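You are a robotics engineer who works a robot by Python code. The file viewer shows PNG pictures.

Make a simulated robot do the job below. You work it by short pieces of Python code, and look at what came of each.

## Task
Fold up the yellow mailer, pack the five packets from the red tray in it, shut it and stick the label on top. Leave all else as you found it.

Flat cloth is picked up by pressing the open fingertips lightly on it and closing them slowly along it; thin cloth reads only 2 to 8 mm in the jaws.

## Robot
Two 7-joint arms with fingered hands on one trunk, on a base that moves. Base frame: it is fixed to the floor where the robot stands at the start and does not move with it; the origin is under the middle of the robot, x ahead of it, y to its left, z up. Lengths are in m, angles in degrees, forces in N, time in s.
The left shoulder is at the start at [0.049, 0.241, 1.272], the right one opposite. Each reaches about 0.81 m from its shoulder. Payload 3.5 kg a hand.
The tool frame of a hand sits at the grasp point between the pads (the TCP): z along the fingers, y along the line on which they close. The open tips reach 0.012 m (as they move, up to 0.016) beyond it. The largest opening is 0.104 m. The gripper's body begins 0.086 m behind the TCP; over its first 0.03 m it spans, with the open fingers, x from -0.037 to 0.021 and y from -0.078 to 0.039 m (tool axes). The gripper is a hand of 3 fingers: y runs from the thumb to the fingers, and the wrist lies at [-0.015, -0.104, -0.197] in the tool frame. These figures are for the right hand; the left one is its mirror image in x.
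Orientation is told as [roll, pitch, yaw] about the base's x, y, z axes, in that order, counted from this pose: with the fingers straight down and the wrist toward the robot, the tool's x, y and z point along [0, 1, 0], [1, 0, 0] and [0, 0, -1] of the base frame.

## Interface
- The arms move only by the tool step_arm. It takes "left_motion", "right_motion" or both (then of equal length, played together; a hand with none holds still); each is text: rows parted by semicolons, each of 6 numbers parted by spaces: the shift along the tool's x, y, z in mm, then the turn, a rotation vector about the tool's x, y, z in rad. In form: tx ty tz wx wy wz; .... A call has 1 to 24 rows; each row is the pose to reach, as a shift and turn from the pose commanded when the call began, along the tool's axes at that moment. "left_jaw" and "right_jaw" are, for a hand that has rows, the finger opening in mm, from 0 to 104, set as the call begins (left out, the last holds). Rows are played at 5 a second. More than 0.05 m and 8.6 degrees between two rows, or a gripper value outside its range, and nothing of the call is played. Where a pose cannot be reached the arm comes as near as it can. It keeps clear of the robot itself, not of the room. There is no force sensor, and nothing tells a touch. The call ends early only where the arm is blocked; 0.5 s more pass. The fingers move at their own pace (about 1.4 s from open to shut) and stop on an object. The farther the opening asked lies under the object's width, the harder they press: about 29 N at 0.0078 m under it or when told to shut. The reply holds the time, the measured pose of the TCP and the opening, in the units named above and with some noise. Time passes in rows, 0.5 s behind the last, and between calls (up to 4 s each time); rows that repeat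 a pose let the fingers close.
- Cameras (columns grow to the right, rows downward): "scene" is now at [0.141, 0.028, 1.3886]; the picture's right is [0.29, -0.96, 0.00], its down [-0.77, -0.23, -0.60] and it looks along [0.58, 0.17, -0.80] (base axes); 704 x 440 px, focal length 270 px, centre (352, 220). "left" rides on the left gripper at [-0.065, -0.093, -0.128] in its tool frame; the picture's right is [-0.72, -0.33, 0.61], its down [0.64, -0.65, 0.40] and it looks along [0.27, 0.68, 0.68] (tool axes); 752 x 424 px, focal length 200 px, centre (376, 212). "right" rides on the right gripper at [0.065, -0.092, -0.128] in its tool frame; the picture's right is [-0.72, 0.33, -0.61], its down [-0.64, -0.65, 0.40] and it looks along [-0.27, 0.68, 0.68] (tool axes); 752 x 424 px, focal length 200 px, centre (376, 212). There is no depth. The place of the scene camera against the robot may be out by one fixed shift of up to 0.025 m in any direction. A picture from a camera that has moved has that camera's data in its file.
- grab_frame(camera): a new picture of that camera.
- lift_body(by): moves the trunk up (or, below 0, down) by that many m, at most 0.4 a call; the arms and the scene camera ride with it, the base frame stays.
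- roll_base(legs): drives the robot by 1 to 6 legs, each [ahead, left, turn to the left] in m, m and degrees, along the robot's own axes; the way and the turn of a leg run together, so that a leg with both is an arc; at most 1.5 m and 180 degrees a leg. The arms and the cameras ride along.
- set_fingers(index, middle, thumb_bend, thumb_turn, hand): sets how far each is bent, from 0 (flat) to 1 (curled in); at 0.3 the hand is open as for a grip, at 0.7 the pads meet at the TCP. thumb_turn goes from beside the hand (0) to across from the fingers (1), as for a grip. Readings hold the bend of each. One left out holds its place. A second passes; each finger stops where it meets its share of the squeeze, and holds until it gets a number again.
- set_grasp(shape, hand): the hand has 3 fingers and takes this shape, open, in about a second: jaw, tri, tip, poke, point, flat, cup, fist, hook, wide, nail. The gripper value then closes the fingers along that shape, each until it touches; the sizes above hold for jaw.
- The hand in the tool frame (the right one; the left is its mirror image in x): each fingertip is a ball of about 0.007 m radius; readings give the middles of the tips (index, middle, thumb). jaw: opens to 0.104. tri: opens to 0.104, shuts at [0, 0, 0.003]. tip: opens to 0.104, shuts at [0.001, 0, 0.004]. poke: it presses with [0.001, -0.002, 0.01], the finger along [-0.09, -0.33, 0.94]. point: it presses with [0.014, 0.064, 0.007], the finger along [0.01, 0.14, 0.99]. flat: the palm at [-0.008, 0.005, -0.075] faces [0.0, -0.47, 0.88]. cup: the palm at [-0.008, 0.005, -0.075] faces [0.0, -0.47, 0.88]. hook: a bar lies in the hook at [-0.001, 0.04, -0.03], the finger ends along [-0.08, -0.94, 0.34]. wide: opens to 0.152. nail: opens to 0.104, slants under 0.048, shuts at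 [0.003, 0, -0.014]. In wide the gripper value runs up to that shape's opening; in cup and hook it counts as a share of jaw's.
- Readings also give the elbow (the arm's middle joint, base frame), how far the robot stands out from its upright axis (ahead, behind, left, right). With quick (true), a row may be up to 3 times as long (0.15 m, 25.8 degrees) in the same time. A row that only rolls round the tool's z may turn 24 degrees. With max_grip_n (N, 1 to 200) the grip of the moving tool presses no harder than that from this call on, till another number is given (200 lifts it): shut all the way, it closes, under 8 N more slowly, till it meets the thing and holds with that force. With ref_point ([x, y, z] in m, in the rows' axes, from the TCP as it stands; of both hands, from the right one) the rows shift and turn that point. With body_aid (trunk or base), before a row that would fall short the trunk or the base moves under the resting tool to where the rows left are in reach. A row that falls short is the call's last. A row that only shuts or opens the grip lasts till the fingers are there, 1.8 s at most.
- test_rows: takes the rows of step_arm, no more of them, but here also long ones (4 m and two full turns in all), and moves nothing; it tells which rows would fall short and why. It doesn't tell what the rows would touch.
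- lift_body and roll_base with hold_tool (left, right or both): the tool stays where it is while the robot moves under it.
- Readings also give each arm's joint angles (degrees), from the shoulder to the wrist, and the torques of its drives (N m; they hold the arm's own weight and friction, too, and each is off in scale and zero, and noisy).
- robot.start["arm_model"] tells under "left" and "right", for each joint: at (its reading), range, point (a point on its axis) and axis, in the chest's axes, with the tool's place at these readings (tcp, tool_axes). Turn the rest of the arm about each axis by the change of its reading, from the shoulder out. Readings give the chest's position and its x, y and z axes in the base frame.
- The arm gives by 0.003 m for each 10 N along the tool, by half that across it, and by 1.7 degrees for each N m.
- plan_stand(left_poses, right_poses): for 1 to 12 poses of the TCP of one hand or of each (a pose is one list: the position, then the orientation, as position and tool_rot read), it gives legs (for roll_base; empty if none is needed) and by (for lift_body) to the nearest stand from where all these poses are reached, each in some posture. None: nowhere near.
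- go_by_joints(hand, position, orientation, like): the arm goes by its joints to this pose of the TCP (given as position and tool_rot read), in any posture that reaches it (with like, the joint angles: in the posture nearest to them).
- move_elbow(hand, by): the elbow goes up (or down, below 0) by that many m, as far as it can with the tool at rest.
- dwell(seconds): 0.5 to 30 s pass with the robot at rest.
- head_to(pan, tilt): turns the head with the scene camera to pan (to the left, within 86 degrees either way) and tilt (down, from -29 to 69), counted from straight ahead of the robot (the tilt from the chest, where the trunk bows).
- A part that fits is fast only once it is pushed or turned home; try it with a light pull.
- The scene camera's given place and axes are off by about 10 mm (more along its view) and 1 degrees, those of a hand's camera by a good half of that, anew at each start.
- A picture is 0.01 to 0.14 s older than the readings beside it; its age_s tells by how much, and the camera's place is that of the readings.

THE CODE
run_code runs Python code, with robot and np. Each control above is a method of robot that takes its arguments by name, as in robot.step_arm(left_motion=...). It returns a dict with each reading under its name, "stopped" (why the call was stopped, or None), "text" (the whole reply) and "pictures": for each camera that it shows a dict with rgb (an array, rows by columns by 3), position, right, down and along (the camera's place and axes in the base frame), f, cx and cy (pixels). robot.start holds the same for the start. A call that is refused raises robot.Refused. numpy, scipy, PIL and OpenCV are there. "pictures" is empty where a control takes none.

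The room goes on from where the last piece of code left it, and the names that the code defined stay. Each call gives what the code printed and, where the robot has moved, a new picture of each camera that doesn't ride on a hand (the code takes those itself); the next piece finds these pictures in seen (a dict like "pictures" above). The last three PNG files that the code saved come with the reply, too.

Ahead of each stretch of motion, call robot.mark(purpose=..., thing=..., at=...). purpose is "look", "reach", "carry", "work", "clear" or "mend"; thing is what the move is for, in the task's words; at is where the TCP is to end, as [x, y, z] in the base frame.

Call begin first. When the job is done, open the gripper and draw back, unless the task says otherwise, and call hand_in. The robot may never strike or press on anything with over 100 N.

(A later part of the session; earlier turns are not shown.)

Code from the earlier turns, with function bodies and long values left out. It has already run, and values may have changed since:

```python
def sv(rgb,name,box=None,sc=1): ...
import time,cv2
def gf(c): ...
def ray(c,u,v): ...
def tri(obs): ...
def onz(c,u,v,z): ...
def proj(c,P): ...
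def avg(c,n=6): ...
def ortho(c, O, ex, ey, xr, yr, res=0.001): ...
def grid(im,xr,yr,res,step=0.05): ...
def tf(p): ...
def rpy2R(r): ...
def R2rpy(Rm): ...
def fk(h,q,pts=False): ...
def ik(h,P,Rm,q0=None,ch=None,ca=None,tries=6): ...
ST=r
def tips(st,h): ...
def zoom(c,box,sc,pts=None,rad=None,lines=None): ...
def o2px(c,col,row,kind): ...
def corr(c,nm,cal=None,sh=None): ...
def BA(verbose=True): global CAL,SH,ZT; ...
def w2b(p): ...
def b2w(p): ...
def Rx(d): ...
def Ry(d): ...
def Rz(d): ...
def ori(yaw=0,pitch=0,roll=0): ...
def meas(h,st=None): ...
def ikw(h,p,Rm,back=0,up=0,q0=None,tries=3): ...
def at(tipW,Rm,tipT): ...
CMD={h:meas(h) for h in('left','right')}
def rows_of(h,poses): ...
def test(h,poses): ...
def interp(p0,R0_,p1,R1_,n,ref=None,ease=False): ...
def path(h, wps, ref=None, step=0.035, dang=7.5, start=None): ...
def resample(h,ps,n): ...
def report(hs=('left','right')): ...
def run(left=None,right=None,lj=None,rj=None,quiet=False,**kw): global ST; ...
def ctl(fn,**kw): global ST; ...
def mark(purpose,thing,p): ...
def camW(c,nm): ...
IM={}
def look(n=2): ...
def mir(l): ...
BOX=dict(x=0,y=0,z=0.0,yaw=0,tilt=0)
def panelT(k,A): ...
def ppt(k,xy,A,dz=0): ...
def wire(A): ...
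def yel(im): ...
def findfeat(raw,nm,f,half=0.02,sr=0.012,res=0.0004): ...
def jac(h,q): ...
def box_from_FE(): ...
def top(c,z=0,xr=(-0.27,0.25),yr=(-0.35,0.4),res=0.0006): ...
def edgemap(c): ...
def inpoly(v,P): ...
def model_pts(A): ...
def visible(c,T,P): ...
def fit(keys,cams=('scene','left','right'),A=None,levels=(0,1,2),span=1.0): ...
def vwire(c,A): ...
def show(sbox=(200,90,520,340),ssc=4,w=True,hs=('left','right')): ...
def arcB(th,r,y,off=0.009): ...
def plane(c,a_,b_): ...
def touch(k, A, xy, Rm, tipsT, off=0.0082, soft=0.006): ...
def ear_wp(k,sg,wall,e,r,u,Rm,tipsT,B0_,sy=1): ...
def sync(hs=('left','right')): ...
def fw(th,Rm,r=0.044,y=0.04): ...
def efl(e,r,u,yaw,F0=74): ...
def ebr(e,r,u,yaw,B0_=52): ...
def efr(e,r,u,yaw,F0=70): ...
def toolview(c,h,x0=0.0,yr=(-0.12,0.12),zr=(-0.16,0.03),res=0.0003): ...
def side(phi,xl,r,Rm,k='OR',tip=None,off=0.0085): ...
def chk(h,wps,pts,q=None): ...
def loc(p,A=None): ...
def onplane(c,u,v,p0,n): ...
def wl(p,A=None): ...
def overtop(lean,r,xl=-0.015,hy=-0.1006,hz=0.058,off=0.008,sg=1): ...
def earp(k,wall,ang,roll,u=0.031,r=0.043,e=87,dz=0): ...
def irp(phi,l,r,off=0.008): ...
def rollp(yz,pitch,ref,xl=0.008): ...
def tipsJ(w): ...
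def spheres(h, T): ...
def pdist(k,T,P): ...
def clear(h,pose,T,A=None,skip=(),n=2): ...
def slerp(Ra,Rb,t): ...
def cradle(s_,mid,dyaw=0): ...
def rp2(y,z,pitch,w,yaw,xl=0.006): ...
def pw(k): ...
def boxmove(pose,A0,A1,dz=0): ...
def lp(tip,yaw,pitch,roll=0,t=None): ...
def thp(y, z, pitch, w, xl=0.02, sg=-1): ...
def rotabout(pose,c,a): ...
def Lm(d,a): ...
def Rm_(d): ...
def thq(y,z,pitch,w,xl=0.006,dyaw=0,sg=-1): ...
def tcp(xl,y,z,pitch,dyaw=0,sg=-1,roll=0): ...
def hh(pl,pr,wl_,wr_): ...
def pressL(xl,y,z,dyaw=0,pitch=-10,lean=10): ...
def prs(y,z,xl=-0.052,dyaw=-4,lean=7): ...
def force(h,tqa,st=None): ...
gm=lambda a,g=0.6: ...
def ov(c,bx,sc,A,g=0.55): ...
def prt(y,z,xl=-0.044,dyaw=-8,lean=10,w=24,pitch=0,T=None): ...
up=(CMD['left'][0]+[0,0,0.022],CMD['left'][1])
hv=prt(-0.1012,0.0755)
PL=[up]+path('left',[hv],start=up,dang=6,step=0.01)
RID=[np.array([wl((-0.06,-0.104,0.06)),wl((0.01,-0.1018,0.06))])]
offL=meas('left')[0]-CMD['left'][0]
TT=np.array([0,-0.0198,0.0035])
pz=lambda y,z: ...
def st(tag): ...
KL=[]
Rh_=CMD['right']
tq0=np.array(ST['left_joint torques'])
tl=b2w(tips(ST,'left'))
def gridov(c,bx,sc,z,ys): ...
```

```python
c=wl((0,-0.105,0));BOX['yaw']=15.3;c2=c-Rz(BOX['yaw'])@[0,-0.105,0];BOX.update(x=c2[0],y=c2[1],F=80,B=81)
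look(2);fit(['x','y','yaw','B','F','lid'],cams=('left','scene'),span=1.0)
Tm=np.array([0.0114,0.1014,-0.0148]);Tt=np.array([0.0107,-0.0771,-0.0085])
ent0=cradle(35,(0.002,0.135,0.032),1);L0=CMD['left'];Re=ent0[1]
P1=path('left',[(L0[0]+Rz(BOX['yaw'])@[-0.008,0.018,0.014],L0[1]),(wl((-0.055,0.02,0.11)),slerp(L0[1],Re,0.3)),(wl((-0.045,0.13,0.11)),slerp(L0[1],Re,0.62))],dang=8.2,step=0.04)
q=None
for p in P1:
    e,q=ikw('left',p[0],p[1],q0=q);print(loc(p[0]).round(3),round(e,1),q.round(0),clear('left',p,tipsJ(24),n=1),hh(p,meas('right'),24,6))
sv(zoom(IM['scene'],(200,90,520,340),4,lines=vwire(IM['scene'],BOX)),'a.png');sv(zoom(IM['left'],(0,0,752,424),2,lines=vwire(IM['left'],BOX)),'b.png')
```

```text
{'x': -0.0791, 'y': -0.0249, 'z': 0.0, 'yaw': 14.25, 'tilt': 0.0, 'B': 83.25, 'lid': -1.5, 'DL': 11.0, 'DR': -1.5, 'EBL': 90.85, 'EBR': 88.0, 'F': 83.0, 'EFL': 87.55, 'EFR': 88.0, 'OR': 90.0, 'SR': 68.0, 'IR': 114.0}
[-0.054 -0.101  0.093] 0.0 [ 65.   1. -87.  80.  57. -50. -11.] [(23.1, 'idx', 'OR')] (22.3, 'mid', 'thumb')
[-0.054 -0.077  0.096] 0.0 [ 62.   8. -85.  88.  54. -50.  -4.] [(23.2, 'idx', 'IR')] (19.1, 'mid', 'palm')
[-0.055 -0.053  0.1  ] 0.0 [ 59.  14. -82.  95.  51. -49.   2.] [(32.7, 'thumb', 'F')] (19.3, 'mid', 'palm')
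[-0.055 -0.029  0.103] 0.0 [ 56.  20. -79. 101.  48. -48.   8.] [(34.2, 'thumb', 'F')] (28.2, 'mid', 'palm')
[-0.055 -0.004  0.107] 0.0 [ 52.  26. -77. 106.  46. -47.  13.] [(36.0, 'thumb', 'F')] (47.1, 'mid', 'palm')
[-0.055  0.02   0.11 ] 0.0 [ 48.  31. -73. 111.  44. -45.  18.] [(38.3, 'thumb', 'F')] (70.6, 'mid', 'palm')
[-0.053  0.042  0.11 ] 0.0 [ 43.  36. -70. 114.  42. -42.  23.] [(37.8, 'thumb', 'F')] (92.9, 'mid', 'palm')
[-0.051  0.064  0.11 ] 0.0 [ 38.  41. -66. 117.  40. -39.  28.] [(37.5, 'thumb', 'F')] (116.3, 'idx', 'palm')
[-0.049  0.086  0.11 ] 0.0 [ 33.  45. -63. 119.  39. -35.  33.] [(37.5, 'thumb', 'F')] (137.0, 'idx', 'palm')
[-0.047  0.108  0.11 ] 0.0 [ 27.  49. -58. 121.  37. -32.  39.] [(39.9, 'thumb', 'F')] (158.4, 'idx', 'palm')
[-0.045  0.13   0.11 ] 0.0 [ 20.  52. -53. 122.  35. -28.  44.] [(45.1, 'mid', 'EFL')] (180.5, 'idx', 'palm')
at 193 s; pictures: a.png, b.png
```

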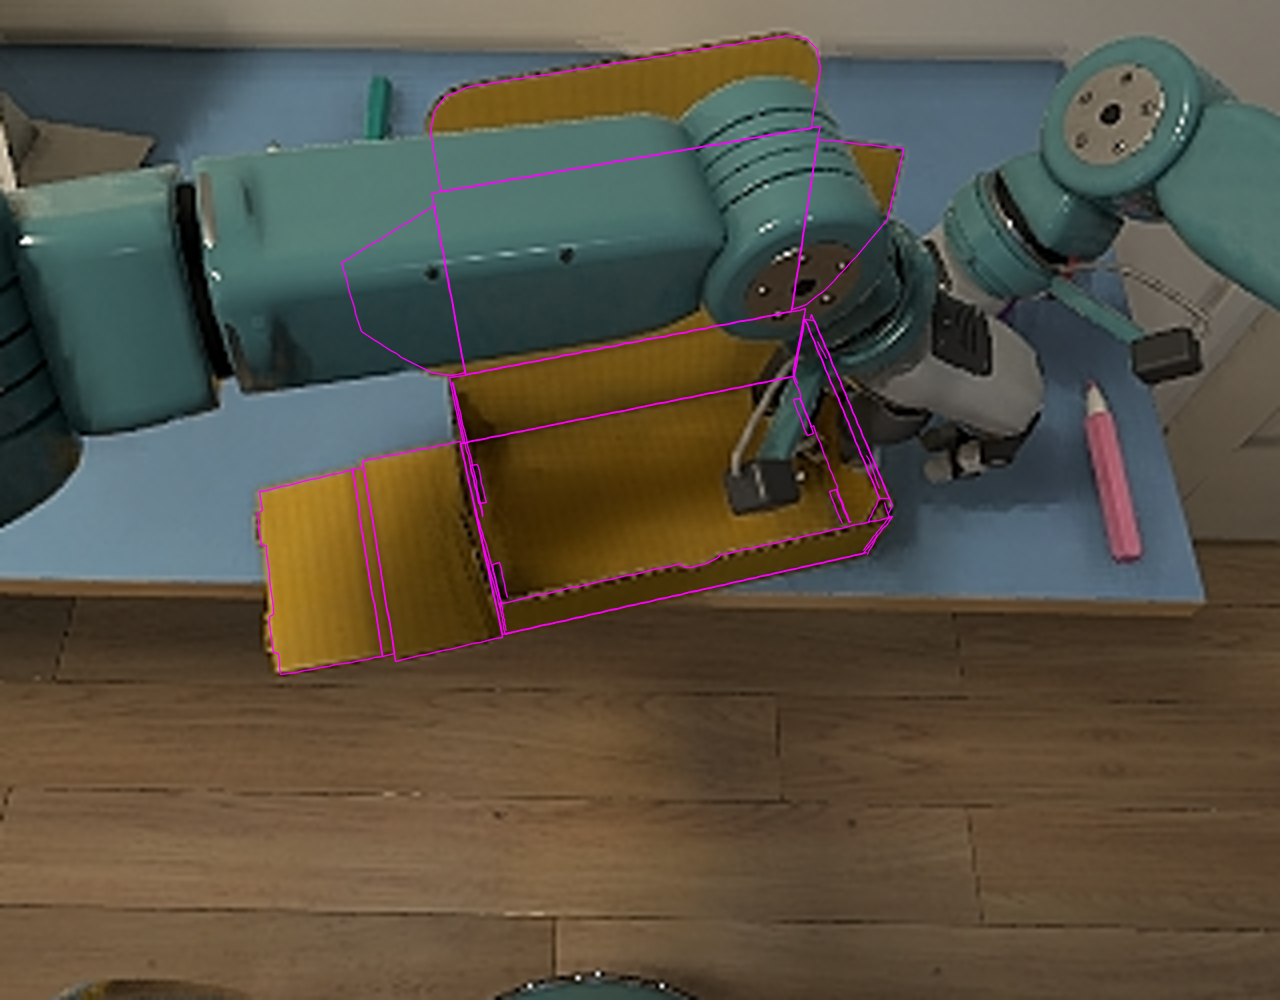

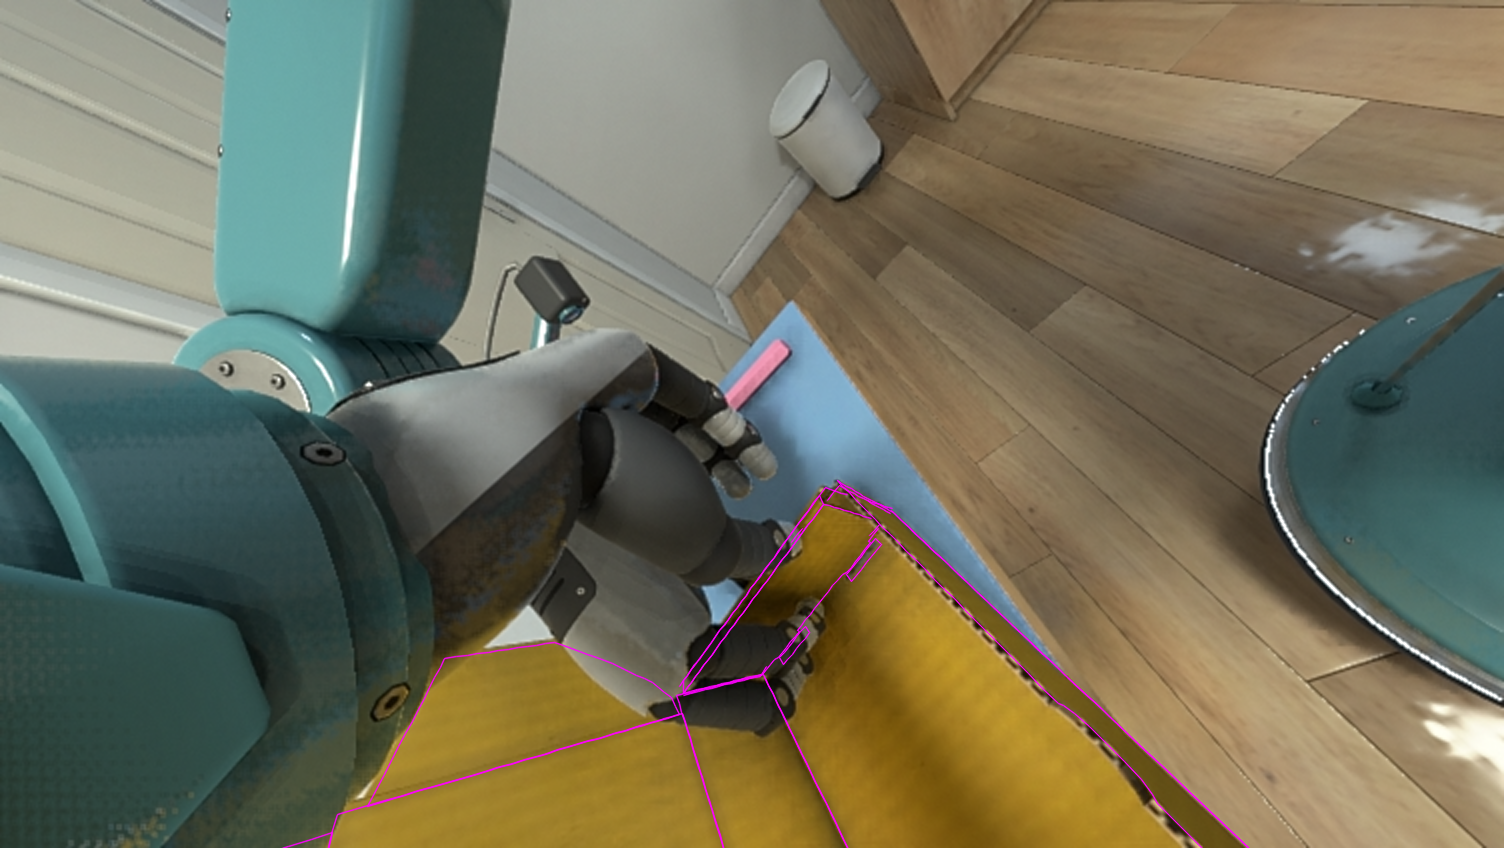

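```python
rp=[loc(onz(IM['left'],345+u/8,235+v/8,0.060)) for u,v in((522,135),(467,215),(275,458),(165,598))]
print(np.round(rp,4));cf=np.polyfit([p[0] for p in rp],[p[1] for p in rp],1)
th=loc(b2w(tips(ST,'left'))[2]);print(th);xl=-0.042;yr_=np.polyval(cf,xl);print(yr_)
L0=CMD['left'];Rb_=panelT('base',BOX)[0]
def lz(dy,z): return (L0[0]+Rb_@np.array([xl-th[0],yr_+dy-th[1],z-th[2]]),L0[1])
mark('work','tabs of the right inner wall',lz(0,0.06)[0])
run(left=[lz(-0.0005,0.0715),lz(-0.0005,0.067),lz(-0.0005,0.063),lz(0,0.059)],quiet=True);st('touch');KL=[avg('left',3)]
sv(gridov(camW(KL[-1],'left'),(345,235,460,335),8,0.060,(yr_+0.004,yr_,yr_-0.004)),'a.png')
```

```text
[[-0.0591 -0.103   0.06  ]
 [-0.0481 -0.1026  0.06  ]
 [-0.0099 -0.1039  0.06  ]
 [ 0.0141 -0.1046  0.06  ]]
[-0.0434 -0.0963  0.073 ]
-0.10312406875890928
touch F [  5.   -4.8 -20.2] Lth [-0.0413 -0.1054  0.0692] [0.0018, -0.0204, 0.0015] R [[-0.0009, -0.0979, 0.0192], [0.0158, -0.0976, 0.0204], [0.0033, -0.1164, 0.02]]
at 194 s; pictures: scene, a.png
```

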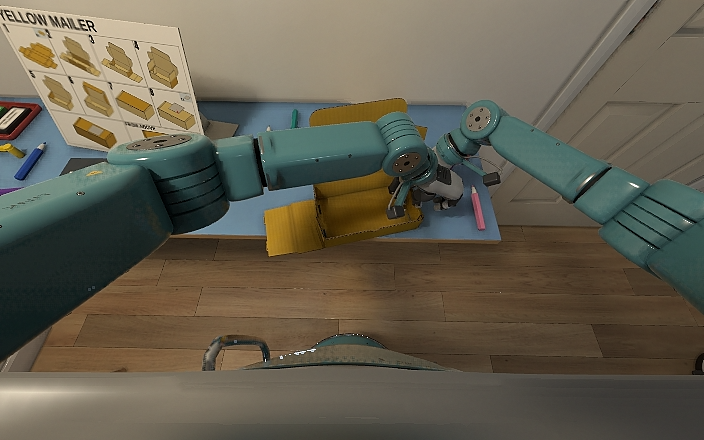

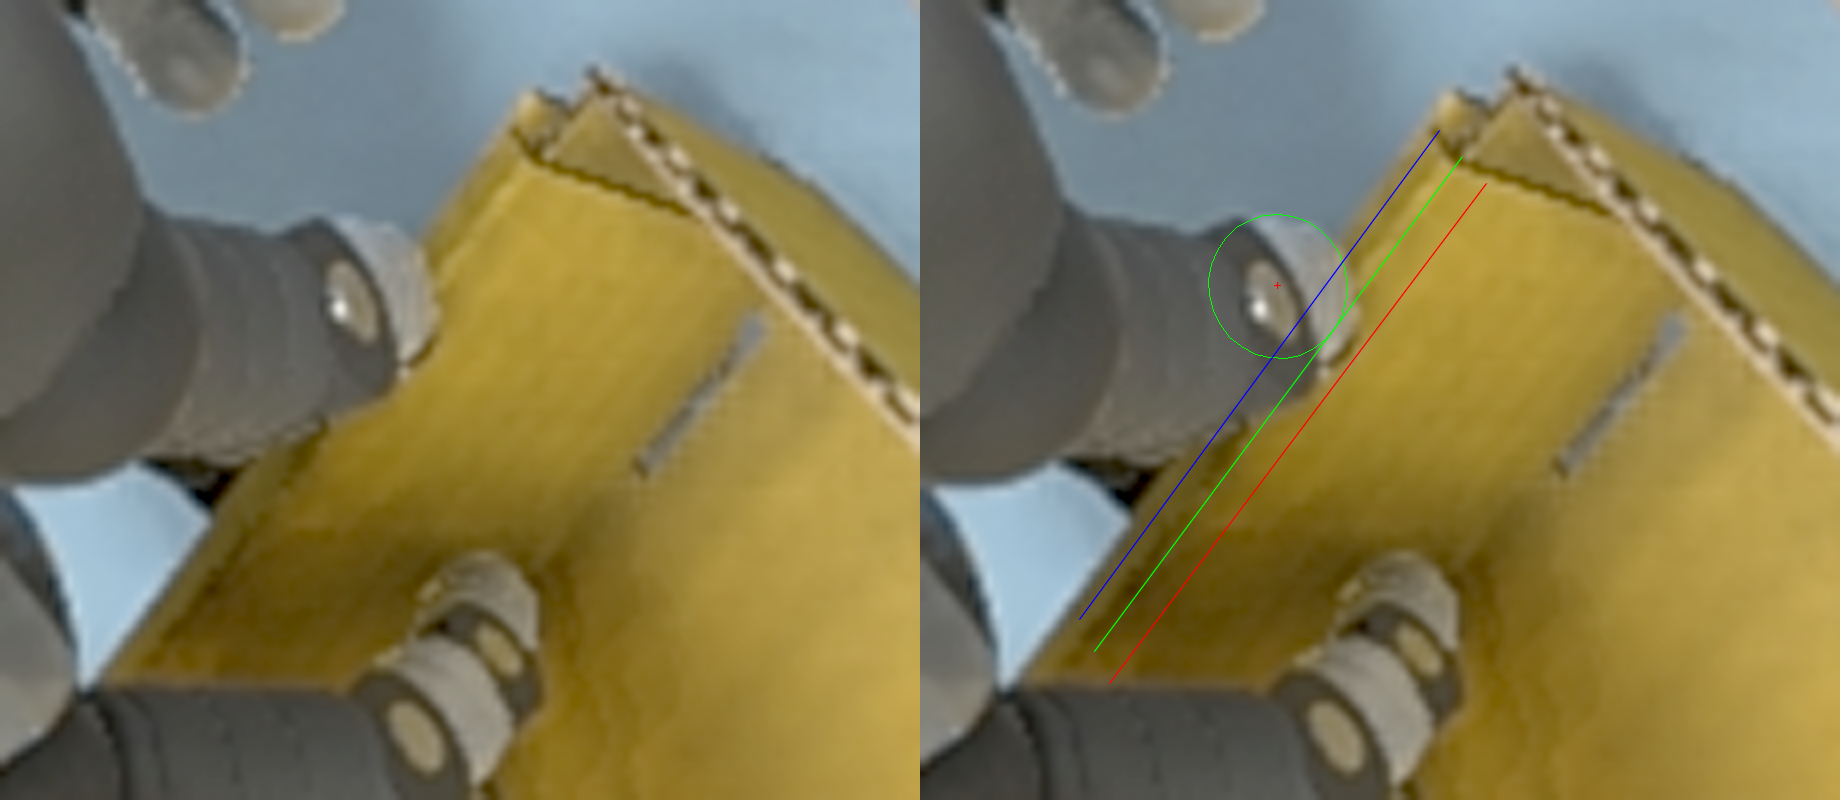

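```python
run(right=[Rh_]*2,rj=0,max_grip_n=7,quiet=True);st('light');KL.append(avg('left',3))
run(left=[lz(0.001,0.055),lz(0.002,0.051),lz(0.003,0.047)],quiet=True);st('press');KL.append(avg('left',3))
sv(np.hstack([gm(zoom(c,(365,235,455,335),7)) for c in KL]),'a.png')
```

```text
light F [  3.6  -4.3 -20.7] Lth [-0.0397 -0.1058  0.068 ] [0.001, -0.0198, 0.0037] R [[-0.0011, -0.097, 0.0197], [0.0154, -0.0954, 0.0197], [0.0027, -0.1173, 0.0211]]
press F [  5.2  -7.4 -38. ] Lth [-0.0404 -0.1074  0.0664] [0.0016, -0.0192, 0.0025] R [[-0.0008, -0.0973, 0.0209], [0.0155, -0.0968, 0.0211], [0.0017, -0.1188, 0.0212]]
at 196 s; pictures: scene, a.png
```

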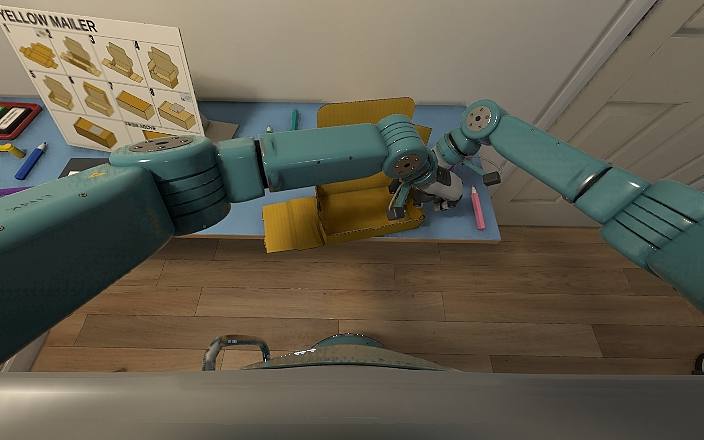

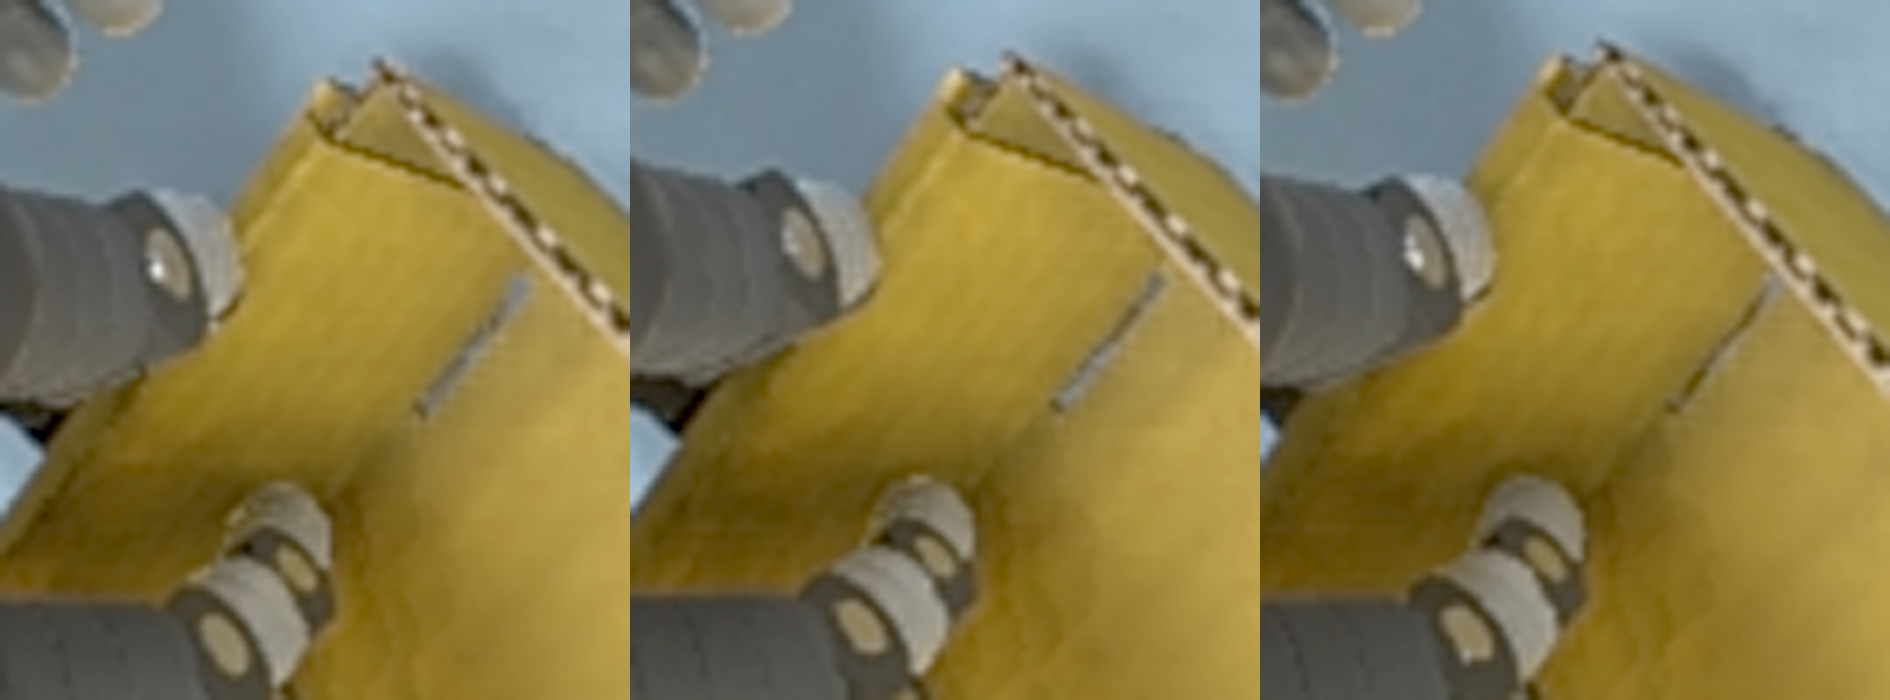

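```python
run(left=[lz(0.0055,0.044),lz(0.0075,0.0415)],quiet=True);st('press');KL.append(avg('left',3))
sv(np.hstack([gm(zoom(c,(365,235,455,335),7)) for c in KL[-3:]]),'a.png')
IM['scene']=camW(avg('scene',2),'scene');sv(zoom(IM['scene'],(240,120,480,280),5,lines=vwire(IM['scene'],BOX)),'b.png')
```

```text
press F [  5.8  -8.3 -46.8] Lth [-0.0403 -0.1032  0.0656] [0.0016, -0.0192, 0.0025] R [[0.0006, -0.0964, 0.0209], [0.0161, -0.0952, 0.0217], [0.0022, -0.1165, 0.0214]]
at 197 s; pictures: scene, a.png, b.png
```

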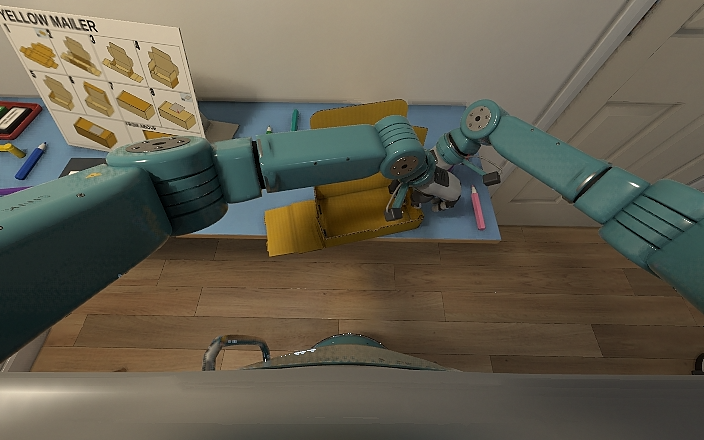

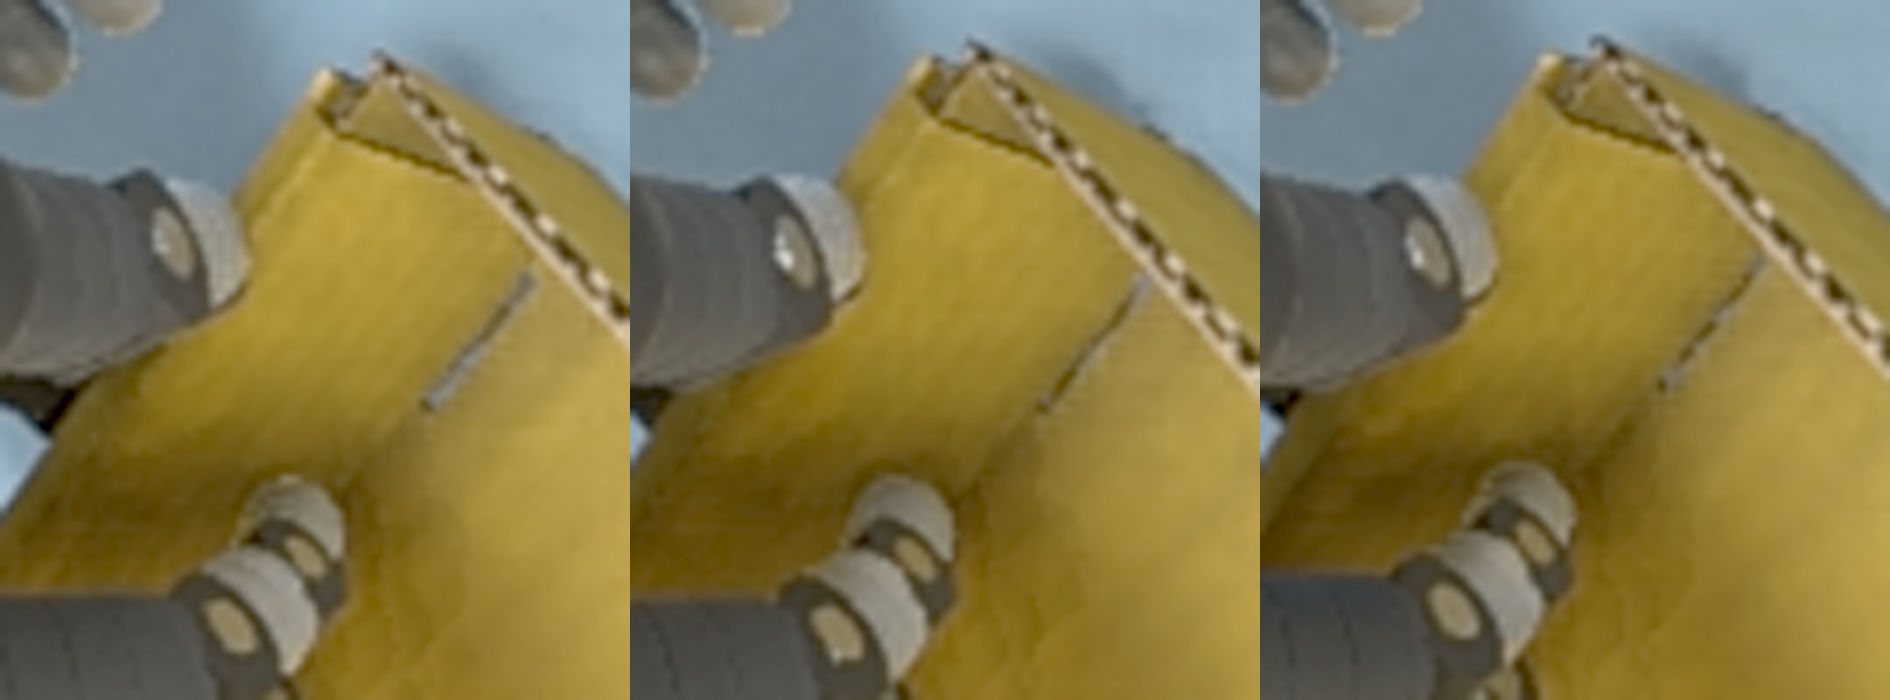

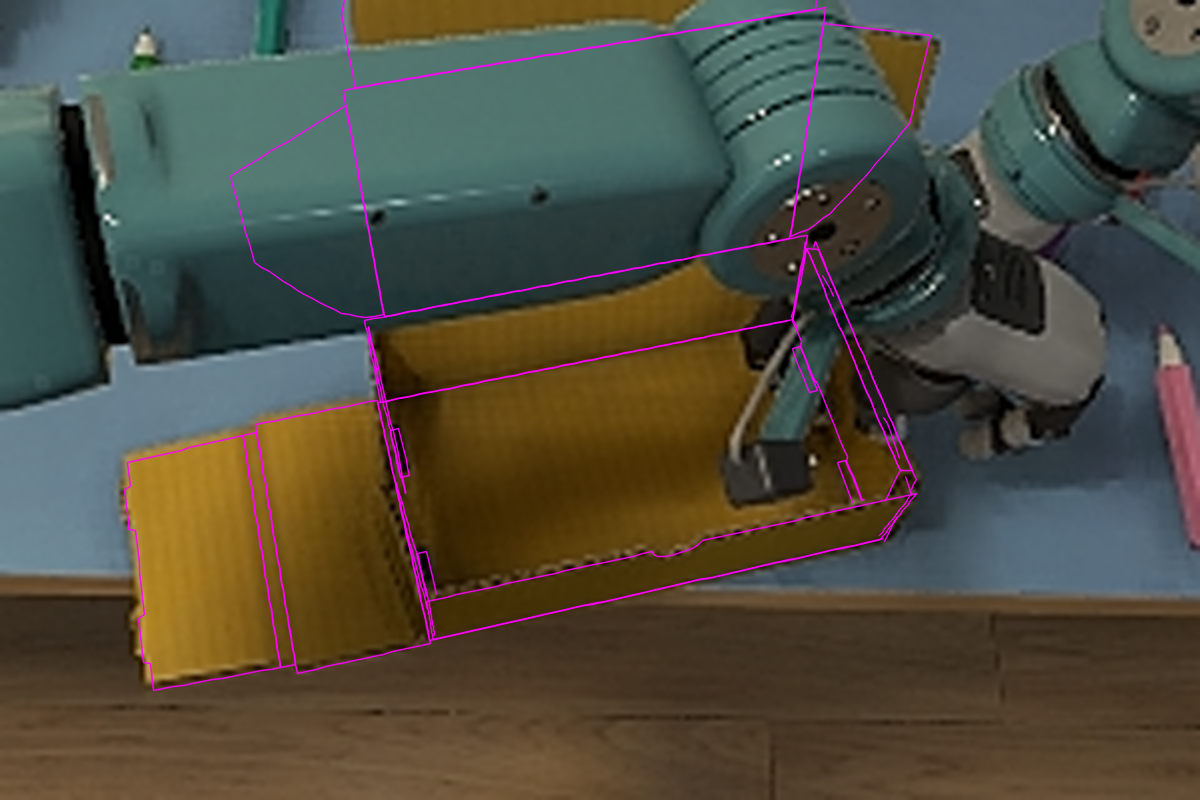

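```python
run(right=[Rh_]*2,rj=0,max_grip_n=22,quiet=True);st('squeeze');KL.append(avg('left',3))
run(right=[Rh_]*2,rj=24,quiet=True);st('open');KL.append(avg('left',3))
sv(np.hstack([gm(zoom(c,(365,235,455,335),7)) for c in KL[-3:]]),'a.png')
```

```text
squeeze F [  5.7  -8.8 -48.7] Lth [-0.0409 -0.1012  0.0655] [0.0007, -0.0201, 0.0029] R [[0.0004, -0.0967, 0.0209], [0.0155, -0.096, 0.0217], [0.0032, -0.1147, 0.0222]]
open F [-1.   0.5  0. ] Lth [-0.0405 -0.0965  0.0415] [0.0003, -0.0196, 0.0028] R [[0.0004, -0.089, 0.0182], [0.0158, -0.0908, 0.0177], [0.0022, -0.1284, 0.0185]]
at 200 s; pictures: scene, a.png
```

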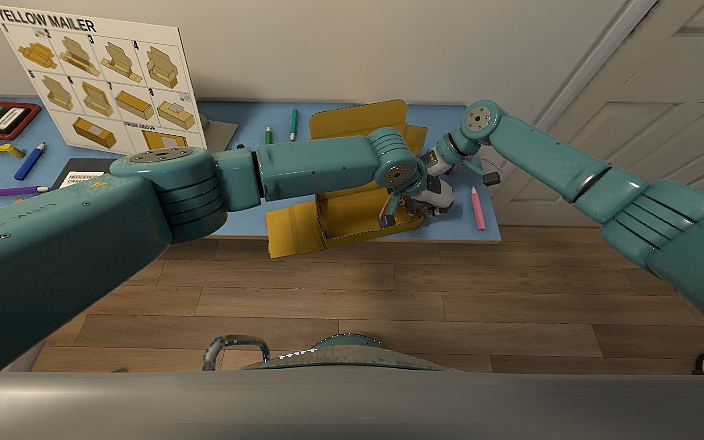

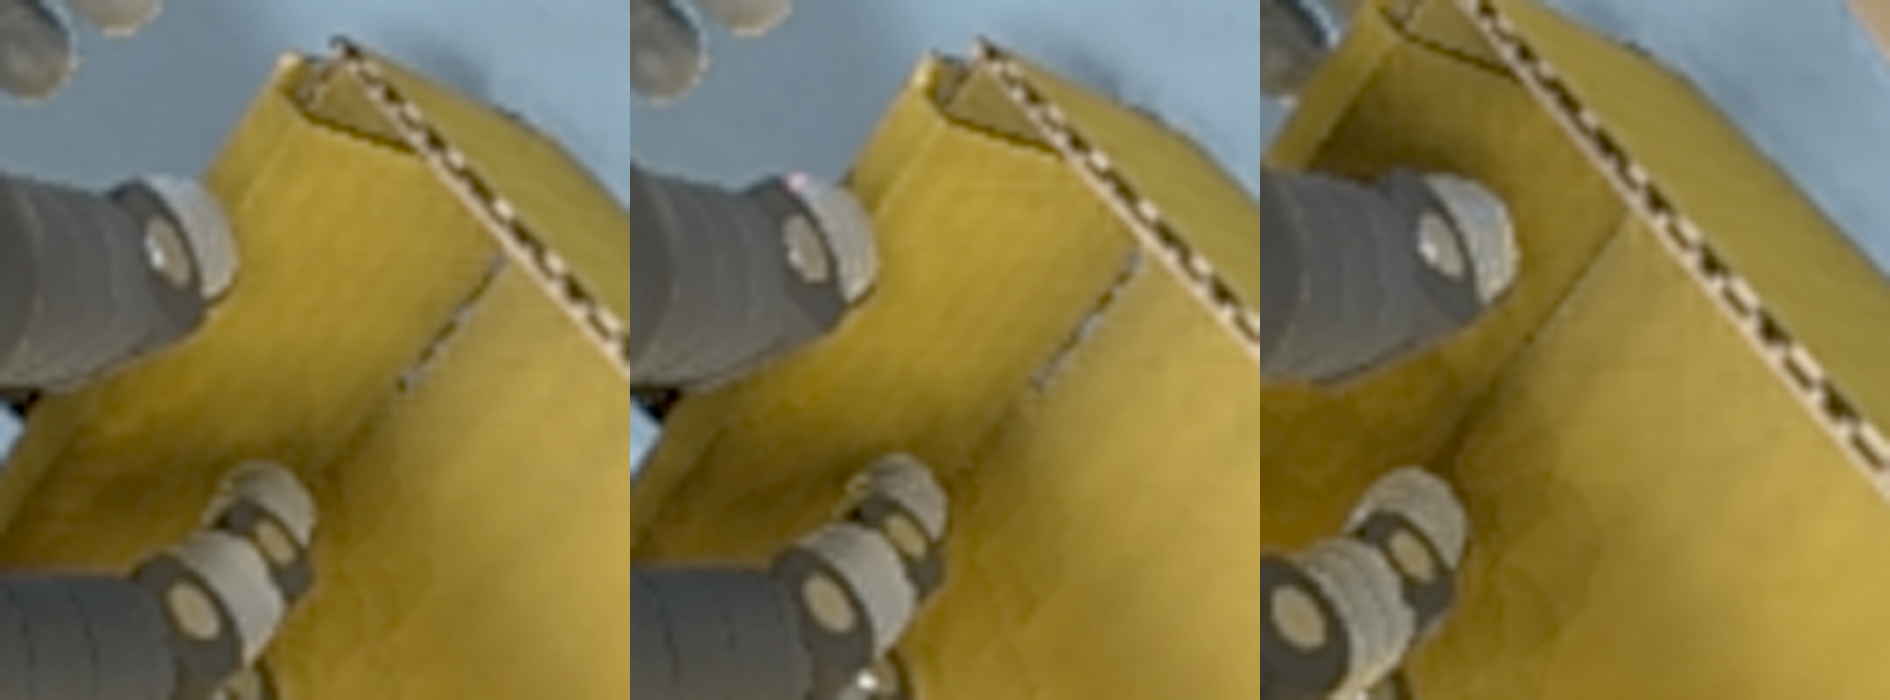

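```python
look(4);BOX.update(SR=90,IR=90,F=85,B=85)
c=wl((0,-0.004,0));BOX.update(x=c[0],y=c[1])
fit(['x','y','yaw','B','F','lid'],cams=('left','scene'),span=1.0)
for h in('left','right'): print([loc(p).round(4) for p in b2w(tips(ST,h))])
print(ST['left_fingertips'],ST['right_fingertips'])
sv(np.hstack([gm(zoom(IM['left'],(330,210,470,380),6)),gm(zoom(IM['left'],(330,210,470,380),6,lines=vwire(IM['left'],BOX)))]),'a.png')
sv(gm(zoom(IM['right'],(200,80,480,340),4)),'b.png')
sv(zoom(IM['scene'],(240,120,480,280),5,lines=vwire(IM['scene'],BOX)),'c.png')
```

```text
{'x': -0.0791, 'y': -0.0283, 'z': 0.0, 'yaw': 14.775, 'tilt': 0.0, 'B': 85.0, 'lid': -1.5, 'DL': 11.0, 'DR': -1.5, 'EBL': 90.85, 'EBR': 88.0, 'F': 83.5, 'EFL': 87.55, 'EFR': 88.0, 'OR': 90.0, 'SR': 90.0, 'IR': 90.0}
[array([-0.0545, -0.1294,  0.0385]), array([-0.0381, -0.1332,  0.0418]), array([-0.0405, -0.0929,  0.0415])]
[array([ 0.0005, -0.0858,  0.0182]), array([ 0.0159, -0.0876,  0.0177]), array([ 0.0019, -0.1252,  0.0185])]
[[-0.0061, 0.0191, 0.0037], [0.0111, 0.0193, 0.0033], [0.0003, -0.0196, 0.0028]] [[0.0047, 0.0199, 0.003], [-0.0108, 0.0195, 0.0035], [-0.0004, -0.0192, 0.0027]]
at 200 s; pictures: a.png, b.png, c.png
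```

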